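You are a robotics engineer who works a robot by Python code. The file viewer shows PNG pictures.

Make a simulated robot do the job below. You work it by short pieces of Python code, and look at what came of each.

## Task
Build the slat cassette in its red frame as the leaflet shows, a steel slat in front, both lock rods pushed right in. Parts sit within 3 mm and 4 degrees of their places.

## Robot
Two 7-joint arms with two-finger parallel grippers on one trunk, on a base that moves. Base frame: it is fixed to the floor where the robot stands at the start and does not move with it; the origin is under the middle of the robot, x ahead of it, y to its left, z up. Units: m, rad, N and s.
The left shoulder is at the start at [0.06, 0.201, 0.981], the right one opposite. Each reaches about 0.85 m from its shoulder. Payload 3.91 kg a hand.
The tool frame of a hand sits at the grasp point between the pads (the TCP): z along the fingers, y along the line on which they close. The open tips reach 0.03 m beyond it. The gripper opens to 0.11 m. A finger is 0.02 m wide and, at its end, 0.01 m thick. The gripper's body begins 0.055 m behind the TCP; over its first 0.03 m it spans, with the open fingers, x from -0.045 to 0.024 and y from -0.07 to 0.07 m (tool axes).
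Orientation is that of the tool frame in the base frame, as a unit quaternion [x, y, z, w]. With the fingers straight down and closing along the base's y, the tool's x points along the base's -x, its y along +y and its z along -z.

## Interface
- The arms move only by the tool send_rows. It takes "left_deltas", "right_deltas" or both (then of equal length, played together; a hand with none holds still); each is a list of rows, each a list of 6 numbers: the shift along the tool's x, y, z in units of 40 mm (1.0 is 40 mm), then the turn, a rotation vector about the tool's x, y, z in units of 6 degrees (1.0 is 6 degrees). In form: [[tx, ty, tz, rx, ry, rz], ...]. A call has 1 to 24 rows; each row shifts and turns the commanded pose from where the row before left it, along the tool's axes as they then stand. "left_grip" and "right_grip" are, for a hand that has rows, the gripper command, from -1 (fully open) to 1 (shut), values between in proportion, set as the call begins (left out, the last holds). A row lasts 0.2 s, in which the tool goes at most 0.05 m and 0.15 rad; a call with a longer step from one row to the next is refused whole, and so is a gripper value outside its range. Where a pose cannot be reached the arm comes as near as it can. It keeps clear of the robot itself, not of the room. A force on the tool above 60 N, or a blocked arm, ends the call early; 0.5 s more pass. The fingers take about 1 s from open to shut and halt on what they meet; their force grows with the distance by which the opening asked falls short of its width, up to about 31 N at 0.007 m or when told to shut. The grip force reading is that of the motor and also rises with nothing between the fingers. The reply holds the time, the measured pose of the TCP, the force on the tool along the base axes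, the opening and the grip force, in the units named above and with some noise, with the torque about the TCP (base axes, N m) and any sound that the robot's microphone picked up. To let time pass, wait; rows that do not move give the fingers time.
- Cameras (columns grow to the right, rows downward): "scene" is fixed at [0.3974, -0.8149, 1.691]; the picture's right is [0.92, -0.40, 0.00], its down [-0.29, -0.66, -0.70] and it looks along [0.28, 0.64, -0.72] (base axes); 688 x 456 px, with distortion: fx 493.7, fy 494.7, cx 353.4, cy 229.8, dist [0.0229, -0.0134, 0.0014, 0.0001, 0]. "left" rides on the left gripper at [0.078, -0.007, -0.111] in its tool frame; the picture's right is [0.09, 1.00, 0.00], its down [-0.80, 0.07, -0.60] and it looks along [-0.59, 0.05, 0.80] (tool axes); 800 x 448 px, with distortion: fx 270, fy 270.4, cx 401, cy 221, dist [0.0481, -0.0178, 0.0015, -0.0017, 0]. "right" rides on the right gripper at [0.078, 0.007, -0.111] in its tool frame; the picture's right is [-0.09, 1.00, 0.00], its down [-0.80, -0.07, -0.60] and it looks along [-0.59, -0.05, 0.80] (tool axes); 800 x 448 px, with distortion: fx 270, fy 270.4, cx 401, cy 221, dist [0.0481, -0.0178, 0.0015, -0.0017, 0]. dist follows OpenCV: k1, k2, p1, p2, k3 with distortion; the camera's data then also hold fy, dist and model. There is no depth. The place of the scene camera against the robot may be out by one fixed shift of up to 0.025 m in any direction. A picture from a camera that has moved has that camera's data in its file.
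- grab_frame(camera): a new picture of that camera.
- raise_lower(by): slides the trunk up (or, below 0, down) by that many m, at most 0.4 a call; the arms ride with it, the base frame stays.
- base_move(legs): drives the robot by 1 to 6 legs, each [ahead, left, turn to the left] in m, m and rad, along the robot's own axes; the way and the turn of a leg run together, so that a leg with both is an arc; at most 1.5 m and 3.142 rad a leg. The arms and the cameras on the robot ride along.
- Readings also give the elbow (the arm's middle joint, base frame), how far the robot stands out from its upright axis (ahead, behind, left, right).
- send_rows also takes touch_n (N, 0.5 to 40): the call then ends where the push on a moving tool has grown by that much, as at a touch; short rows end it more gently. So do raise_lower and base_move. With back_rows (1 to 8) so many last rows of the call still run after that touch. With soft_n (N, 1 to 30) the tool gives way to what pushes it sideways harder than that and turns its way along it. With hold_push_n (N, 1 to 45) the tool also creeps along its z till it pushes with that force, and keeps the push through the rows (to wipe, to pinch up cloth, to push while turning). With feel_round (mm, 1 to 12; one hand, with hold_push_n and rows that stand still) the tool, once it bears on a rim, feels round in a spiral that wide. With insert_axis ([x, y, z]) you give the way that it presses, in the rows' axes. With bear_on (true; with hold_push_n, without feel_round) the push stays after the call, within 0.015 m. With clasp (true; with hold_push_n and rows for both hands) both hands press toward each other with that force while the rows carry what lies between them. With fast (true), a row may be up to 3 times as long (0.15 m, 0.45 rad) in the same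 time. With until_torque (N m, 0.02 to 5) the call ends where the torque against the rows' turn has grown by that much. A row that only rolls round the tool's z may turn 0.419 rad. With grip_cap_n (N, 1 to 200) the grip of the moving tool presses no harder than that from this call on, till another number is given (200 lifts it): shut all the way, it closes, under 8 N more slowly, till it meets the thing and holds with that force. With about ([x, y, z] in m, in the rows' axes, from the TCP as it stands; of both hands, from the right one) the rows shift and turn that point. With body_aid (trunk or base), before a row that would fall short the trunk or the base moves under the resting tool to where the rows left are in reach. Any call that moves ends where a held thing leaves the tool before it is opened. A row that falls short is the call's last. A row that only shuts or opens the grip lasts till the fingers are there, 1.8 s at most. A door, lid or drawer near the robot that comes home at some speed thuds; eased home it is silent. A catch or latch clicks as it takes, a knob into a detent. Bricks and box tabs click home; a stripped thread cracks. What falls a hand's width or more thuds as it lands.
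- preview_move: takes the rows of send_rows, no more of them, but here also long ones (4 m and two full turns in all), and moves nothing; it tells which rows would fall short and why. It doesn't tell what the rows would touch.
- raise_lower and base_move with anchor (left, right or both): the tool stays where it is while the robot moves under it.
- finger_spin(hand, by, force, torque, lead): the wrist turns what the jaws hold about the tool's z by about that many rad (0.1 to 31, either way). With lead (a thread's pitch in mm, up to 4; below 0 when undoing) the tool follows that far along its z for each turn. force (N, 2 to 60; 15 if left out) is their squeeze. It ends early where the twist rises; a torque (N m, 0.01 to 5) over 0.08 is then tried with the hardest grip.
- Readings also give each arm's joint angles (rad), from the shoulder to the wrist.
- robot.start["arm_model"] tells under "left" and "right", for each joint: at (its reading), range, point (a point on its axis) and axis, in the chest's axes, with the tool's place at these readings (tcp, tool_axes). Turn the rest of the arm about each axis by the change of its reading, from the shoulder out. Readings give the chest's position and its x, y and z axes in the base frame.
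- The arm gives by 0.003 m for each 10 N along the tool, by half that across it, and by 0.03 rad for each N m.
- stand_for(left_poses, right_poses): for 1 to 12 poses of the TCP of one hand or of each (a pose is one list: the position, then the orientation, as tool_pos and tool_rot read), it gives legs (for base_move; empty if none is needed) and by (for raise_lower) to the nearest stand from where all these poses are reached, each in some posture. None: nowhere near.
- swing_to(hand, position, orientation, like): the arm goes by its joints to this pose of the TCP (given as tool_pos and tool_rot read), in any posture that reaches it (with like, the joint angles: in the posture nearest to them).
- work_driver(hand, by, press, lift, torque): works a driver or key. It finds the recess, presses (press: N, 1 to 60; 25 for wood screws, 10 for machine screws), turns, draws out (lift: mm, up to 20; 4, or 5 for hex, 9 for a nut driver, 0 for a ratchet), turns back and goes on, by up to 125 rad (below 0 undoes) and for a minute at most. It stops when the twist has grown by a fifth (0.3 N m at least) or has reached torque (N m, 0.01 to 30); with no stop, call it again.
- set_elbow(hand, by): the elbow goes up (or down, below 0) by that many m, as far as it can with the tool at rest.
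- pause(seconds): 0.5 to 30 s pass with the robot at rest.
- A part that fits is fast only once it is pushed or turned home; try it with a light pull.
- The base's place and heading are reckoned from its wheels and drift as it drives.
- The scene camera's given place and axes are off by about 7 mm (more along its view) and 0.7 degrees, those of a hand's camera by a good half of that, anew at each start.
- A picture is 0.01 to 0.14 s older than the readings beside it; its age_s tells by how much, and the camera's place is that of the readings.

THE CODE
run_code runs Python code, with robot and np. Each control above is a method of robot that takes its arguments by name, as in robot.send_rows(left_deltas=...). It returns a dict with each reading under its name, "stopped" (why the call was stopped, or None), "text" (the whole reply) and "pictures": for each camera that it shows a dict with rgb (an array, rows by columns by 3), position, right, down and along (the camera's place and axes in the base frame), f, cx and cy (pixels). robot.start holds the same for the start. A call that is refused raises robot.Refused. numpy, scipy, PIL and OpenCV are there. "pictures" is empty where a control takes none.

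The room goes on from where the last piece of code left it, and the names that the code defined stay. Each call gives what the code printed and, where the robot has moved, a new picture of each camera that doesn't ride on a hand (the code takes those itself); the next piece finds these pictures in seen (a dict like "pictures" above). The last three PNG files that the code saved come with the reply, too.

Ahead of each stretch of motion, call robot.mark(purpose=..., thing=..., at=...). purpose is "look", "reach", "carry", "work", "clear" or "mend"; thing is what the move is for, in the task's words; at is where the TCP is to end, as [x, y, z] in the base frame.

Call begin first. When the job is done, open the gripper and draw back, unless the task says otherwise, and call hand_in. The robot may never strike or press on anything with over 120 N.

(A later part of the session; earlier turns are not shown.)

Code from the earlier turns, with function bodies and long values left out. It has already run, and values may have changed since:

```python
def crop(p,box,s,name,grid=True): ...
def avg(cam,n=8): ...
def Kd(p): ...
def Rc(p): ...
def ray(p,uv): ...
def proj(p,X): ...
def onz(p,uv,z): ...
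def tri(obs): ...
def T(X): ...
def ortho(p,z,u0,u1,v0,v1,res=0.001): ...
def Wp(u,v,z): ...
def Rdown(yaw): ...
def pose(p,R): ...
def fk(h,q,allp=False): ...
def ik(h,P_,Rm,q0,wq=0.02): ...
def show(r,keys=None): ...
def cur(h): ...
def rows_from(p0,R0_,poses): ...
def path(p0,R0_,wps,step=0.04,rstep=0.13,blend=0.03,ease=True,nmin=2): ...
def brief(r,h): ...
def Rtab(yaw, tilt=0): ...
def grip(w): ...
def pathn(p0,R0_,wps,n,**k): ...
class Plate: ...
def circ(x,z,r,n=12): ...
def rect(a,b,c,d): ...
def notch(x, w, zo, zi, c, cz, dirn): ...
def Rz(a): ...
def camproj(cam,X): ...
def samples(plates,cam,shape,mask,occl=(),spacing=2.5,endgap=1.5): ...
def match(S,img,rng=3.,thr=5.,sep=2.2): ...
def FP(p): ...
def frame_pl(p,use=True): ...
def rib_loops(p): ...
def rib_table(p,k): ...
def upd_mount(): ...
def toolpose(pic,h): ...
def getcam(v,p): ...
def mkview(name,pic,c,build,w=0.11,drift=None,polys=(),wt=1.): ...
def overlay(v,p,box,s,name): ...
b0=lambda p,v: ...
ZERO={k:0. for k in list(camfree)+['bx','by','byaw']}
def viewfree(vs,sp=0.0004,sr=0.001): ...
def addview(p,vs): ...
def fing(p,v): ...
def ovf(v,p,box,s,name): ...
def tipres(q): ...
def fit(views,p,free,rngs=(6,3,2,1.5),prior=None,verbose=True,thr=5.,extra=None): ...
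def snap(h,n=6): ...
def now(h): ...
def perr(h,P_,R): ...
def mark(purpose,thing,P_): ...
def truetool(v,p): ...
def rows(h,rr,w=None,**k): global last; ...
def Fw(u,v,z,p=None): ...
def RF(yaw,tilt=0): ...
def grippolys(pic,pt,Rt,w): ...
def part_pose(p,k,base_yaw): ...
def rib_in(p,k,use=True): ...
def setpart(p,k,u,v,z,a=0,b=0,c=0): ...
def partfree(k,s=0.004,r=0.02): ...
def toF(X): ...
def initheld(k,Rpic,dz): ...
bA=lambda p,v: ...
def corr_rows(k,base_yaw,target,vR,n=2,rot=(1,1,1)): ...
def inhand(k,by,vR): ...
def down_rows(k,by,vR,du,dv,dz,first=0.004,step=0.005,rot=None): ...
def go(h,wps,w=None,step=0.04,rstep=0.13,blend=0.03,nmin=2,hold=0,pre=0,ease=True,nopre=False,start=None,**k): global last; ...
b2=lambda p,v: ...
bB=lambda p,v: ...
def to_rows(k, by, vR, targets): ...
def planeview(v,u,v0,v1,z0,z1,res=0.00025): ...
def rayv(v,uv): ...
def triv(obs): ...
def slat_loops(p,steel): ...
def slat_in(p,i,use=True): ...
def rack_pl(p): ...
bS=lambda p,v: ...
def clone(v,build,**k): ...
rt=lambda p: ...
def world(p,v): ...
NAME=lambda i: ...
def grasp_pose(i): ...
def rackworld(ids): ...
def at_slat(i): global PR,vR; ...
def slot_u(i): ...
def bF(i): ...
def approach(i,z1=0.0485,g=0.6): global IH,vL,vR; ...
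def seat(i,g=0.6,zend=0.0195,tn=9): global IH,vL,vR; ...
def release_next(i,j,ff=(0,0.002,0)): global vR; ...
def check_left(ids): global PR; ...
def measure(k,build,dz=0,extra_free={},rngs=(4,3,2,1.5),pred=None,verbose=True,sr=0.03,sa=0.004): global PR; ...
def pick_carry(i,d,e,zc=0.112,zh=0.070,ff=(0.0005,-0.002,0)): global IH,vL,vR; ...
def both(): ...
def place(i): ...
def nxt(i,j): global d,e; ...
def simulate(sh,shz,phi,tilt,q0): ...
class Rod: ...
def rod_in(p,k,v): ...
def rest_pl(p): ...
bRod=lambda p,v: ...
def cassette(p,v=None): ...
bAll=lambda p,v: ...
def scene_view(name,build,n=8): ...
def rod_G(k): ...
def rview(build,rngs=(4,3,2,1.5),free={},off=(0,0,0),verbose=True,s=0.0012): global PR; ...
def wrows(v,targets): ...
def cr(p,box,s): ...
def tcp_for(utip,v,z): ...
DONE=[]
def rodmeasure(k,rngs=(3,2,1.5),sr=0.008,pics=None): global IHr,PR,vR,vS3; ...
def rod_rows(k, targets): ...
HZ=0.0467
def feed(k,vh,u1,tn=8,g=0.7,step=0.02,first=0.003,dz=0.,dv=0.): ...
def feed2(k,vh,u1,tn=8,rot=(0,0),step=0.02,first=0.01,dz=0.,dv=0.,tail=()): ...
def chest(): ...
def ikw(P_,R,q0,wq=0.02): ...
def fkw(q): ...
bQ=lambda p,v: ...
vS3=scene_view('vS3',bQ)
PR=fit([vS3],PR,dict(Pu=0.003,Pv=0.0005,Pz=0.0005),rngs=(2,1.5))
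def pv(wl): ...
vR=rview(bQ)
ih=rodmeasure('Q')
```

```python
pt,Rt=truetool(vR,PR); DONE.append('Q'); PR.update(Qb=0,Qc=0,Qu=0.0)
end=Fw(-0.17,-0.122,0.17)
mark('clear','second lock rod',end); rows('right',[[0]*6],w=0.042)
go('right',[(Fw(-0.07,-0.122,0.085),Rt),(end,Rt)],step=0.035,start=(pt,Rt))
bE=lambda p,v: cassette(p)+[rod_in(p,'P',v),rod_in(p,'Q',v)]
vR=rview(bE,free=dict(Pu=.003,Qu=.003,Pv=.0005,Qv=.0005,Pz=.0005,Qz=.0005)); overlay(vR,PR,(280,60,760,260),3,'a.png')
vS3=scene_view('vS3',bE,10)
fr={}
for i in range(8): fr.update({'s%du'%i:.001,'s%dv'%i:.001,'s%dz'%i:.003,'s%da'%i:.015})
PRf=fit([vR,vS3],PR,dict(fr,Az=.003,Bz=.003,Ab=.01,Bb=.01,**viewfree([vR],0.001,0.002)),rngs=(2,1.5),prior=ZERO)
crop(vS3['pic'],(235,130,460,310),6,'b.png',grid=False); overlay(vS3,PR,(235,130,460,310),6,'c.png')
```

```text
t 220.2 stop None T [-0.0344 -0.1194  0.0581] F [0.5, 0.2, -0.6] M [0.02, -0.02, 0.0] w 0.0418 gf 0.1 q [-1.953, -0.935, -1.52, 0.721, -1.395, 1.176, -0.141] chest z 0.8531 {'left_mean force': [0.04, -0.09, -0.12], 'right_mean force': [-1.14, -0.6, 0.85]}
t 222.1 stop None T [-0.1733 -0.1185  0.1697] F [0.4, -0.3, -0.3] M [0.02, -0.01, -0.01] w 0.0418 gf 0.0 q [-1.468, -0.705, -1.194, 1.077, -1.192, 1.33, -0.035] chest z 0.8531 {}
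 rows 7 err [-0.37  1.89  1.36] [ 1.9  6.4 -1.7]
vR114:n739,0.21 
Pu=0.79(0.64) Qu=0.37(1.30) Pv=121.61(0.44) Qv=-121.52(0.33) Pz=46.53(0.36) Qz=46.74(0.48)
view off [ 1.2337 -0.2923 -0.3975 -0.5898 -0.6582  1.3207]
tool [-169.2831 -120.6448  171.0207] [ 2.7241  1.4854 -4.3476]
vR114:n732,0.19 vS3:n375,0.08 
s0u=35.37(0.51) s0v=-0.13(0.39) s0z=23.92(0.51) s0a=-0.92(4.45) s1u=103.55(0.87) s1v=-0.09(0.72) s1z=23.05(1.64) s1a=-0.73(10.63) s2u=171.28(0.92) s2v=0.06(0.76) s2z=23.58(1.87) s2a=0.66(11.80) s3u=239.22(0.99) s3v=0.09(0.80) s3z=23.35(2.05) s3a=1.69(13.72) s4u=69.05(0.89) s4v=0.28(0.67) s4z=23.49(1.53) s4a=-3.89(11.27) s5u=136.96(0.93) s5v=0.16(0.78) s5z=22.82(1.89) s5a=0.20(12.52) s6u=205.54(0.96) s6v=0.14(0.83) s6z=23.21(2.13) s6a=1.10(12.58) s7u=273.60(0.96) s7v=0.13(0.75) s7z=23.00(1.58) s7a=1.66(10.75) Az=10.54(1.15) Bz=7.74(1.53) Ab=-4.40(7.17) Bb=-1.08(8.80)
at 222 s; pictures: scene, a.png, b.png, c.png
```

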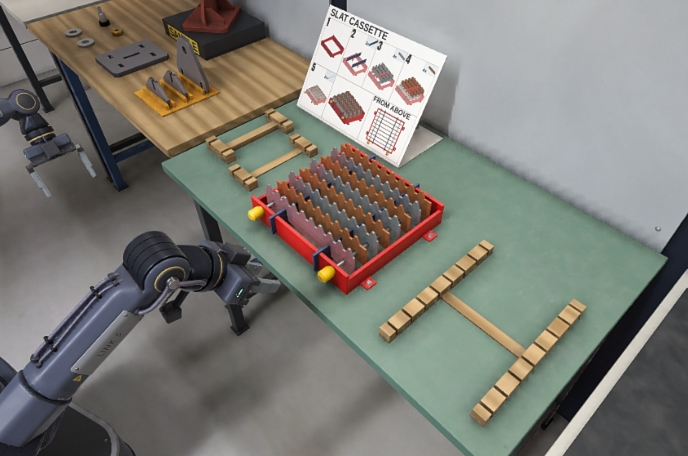

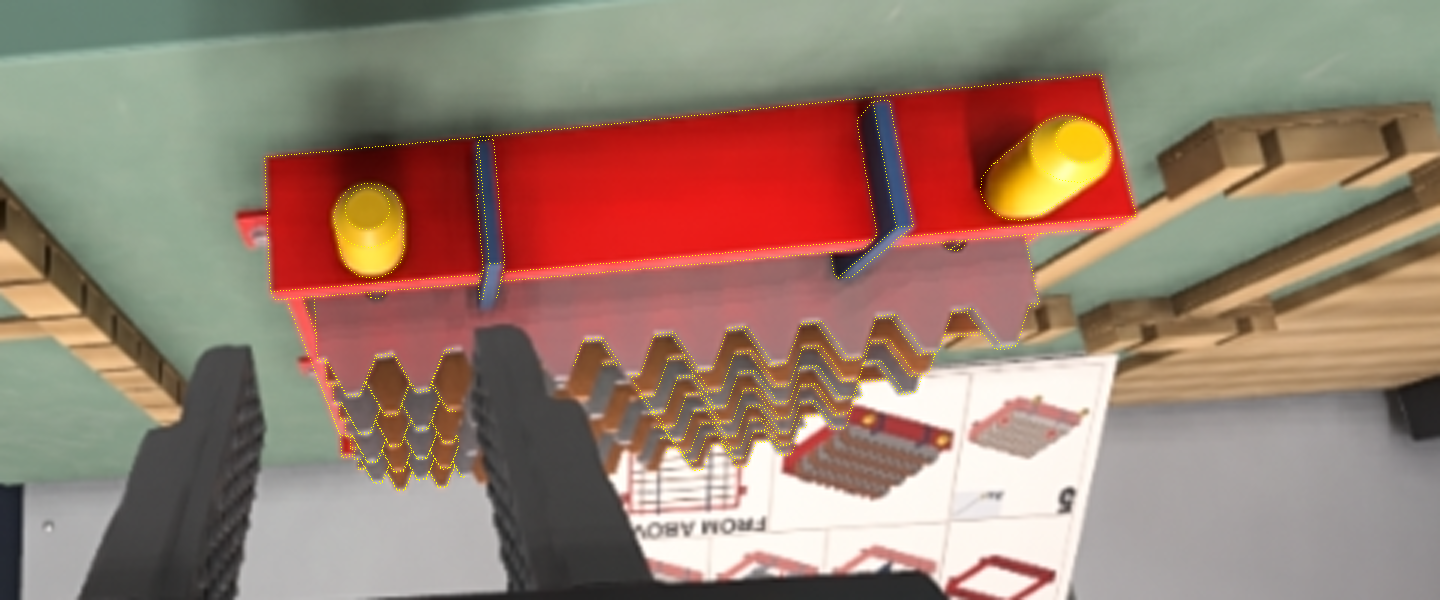

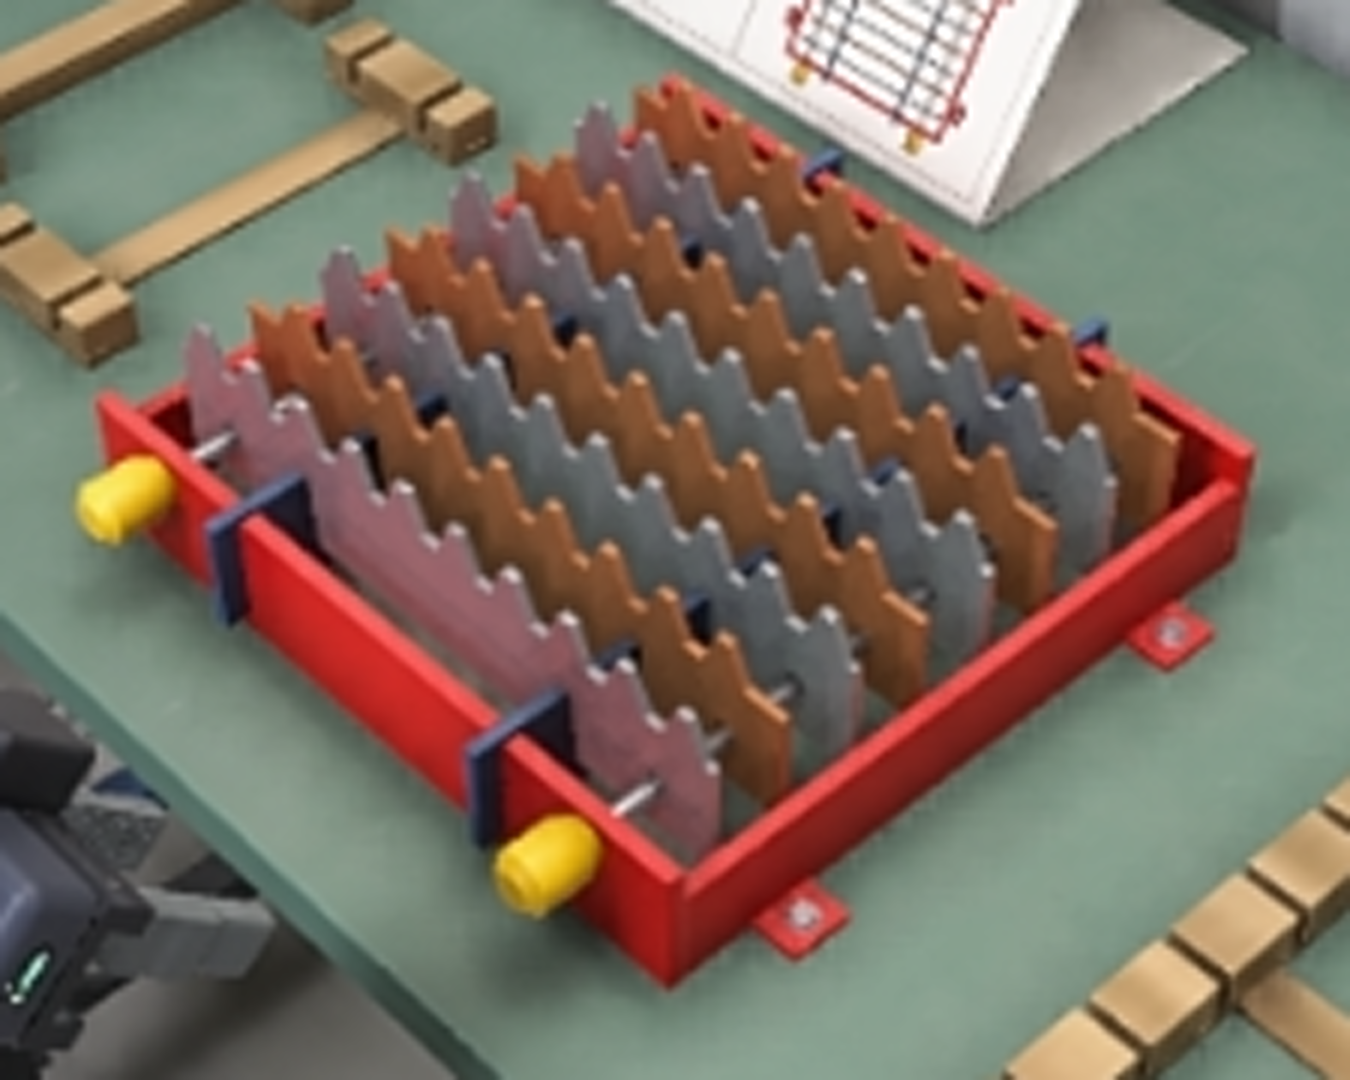

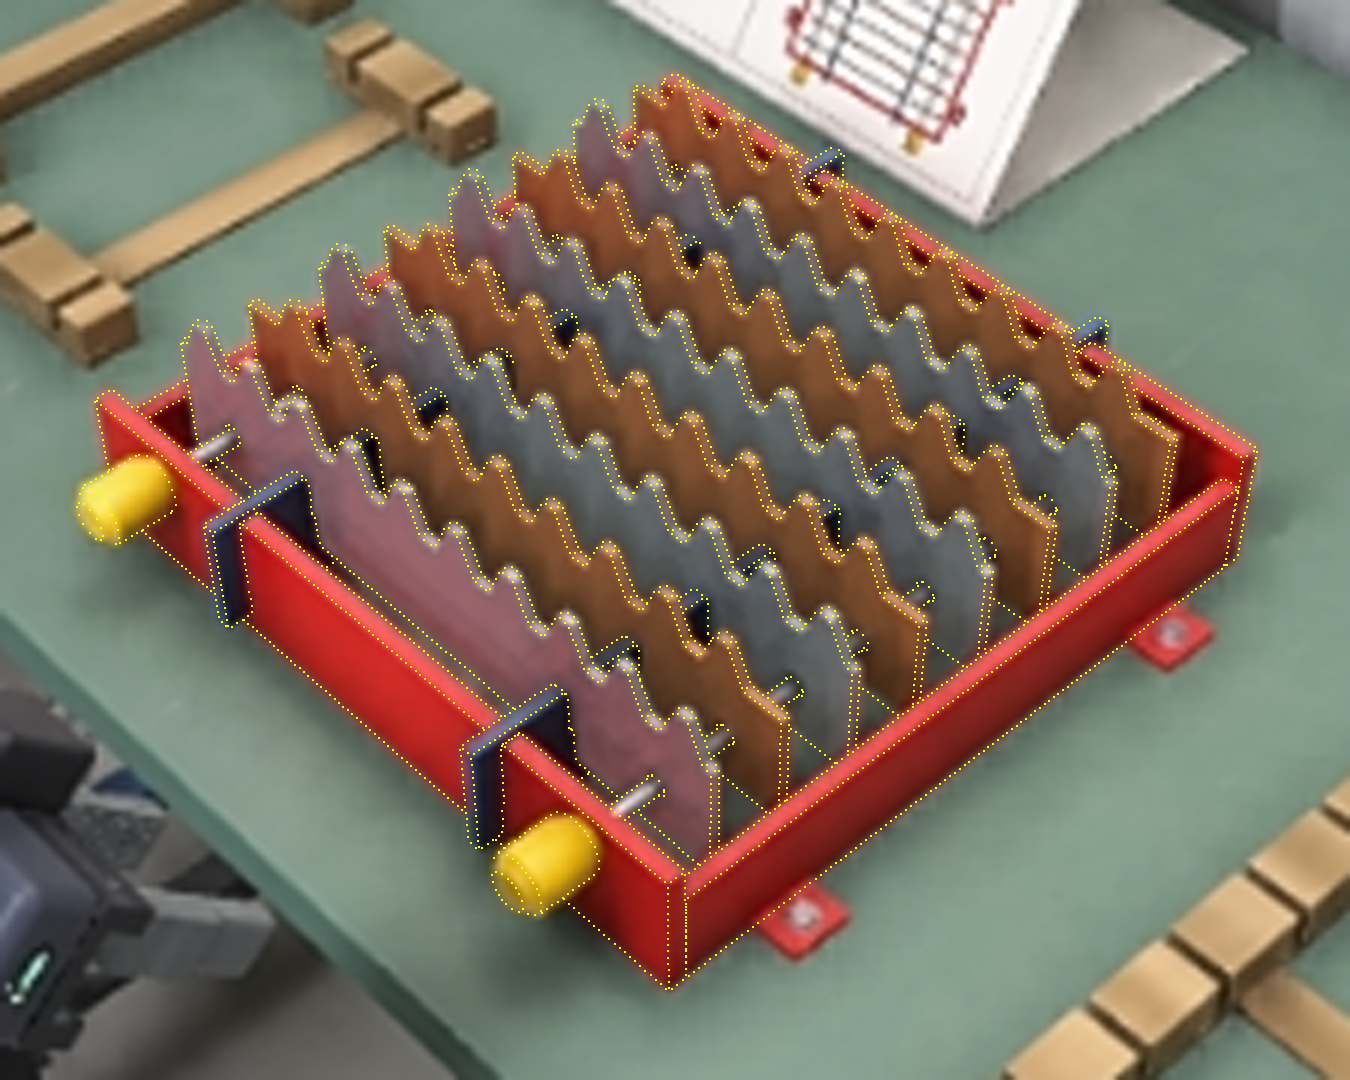

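Request:
hand_in()

```text
Handed in.
```

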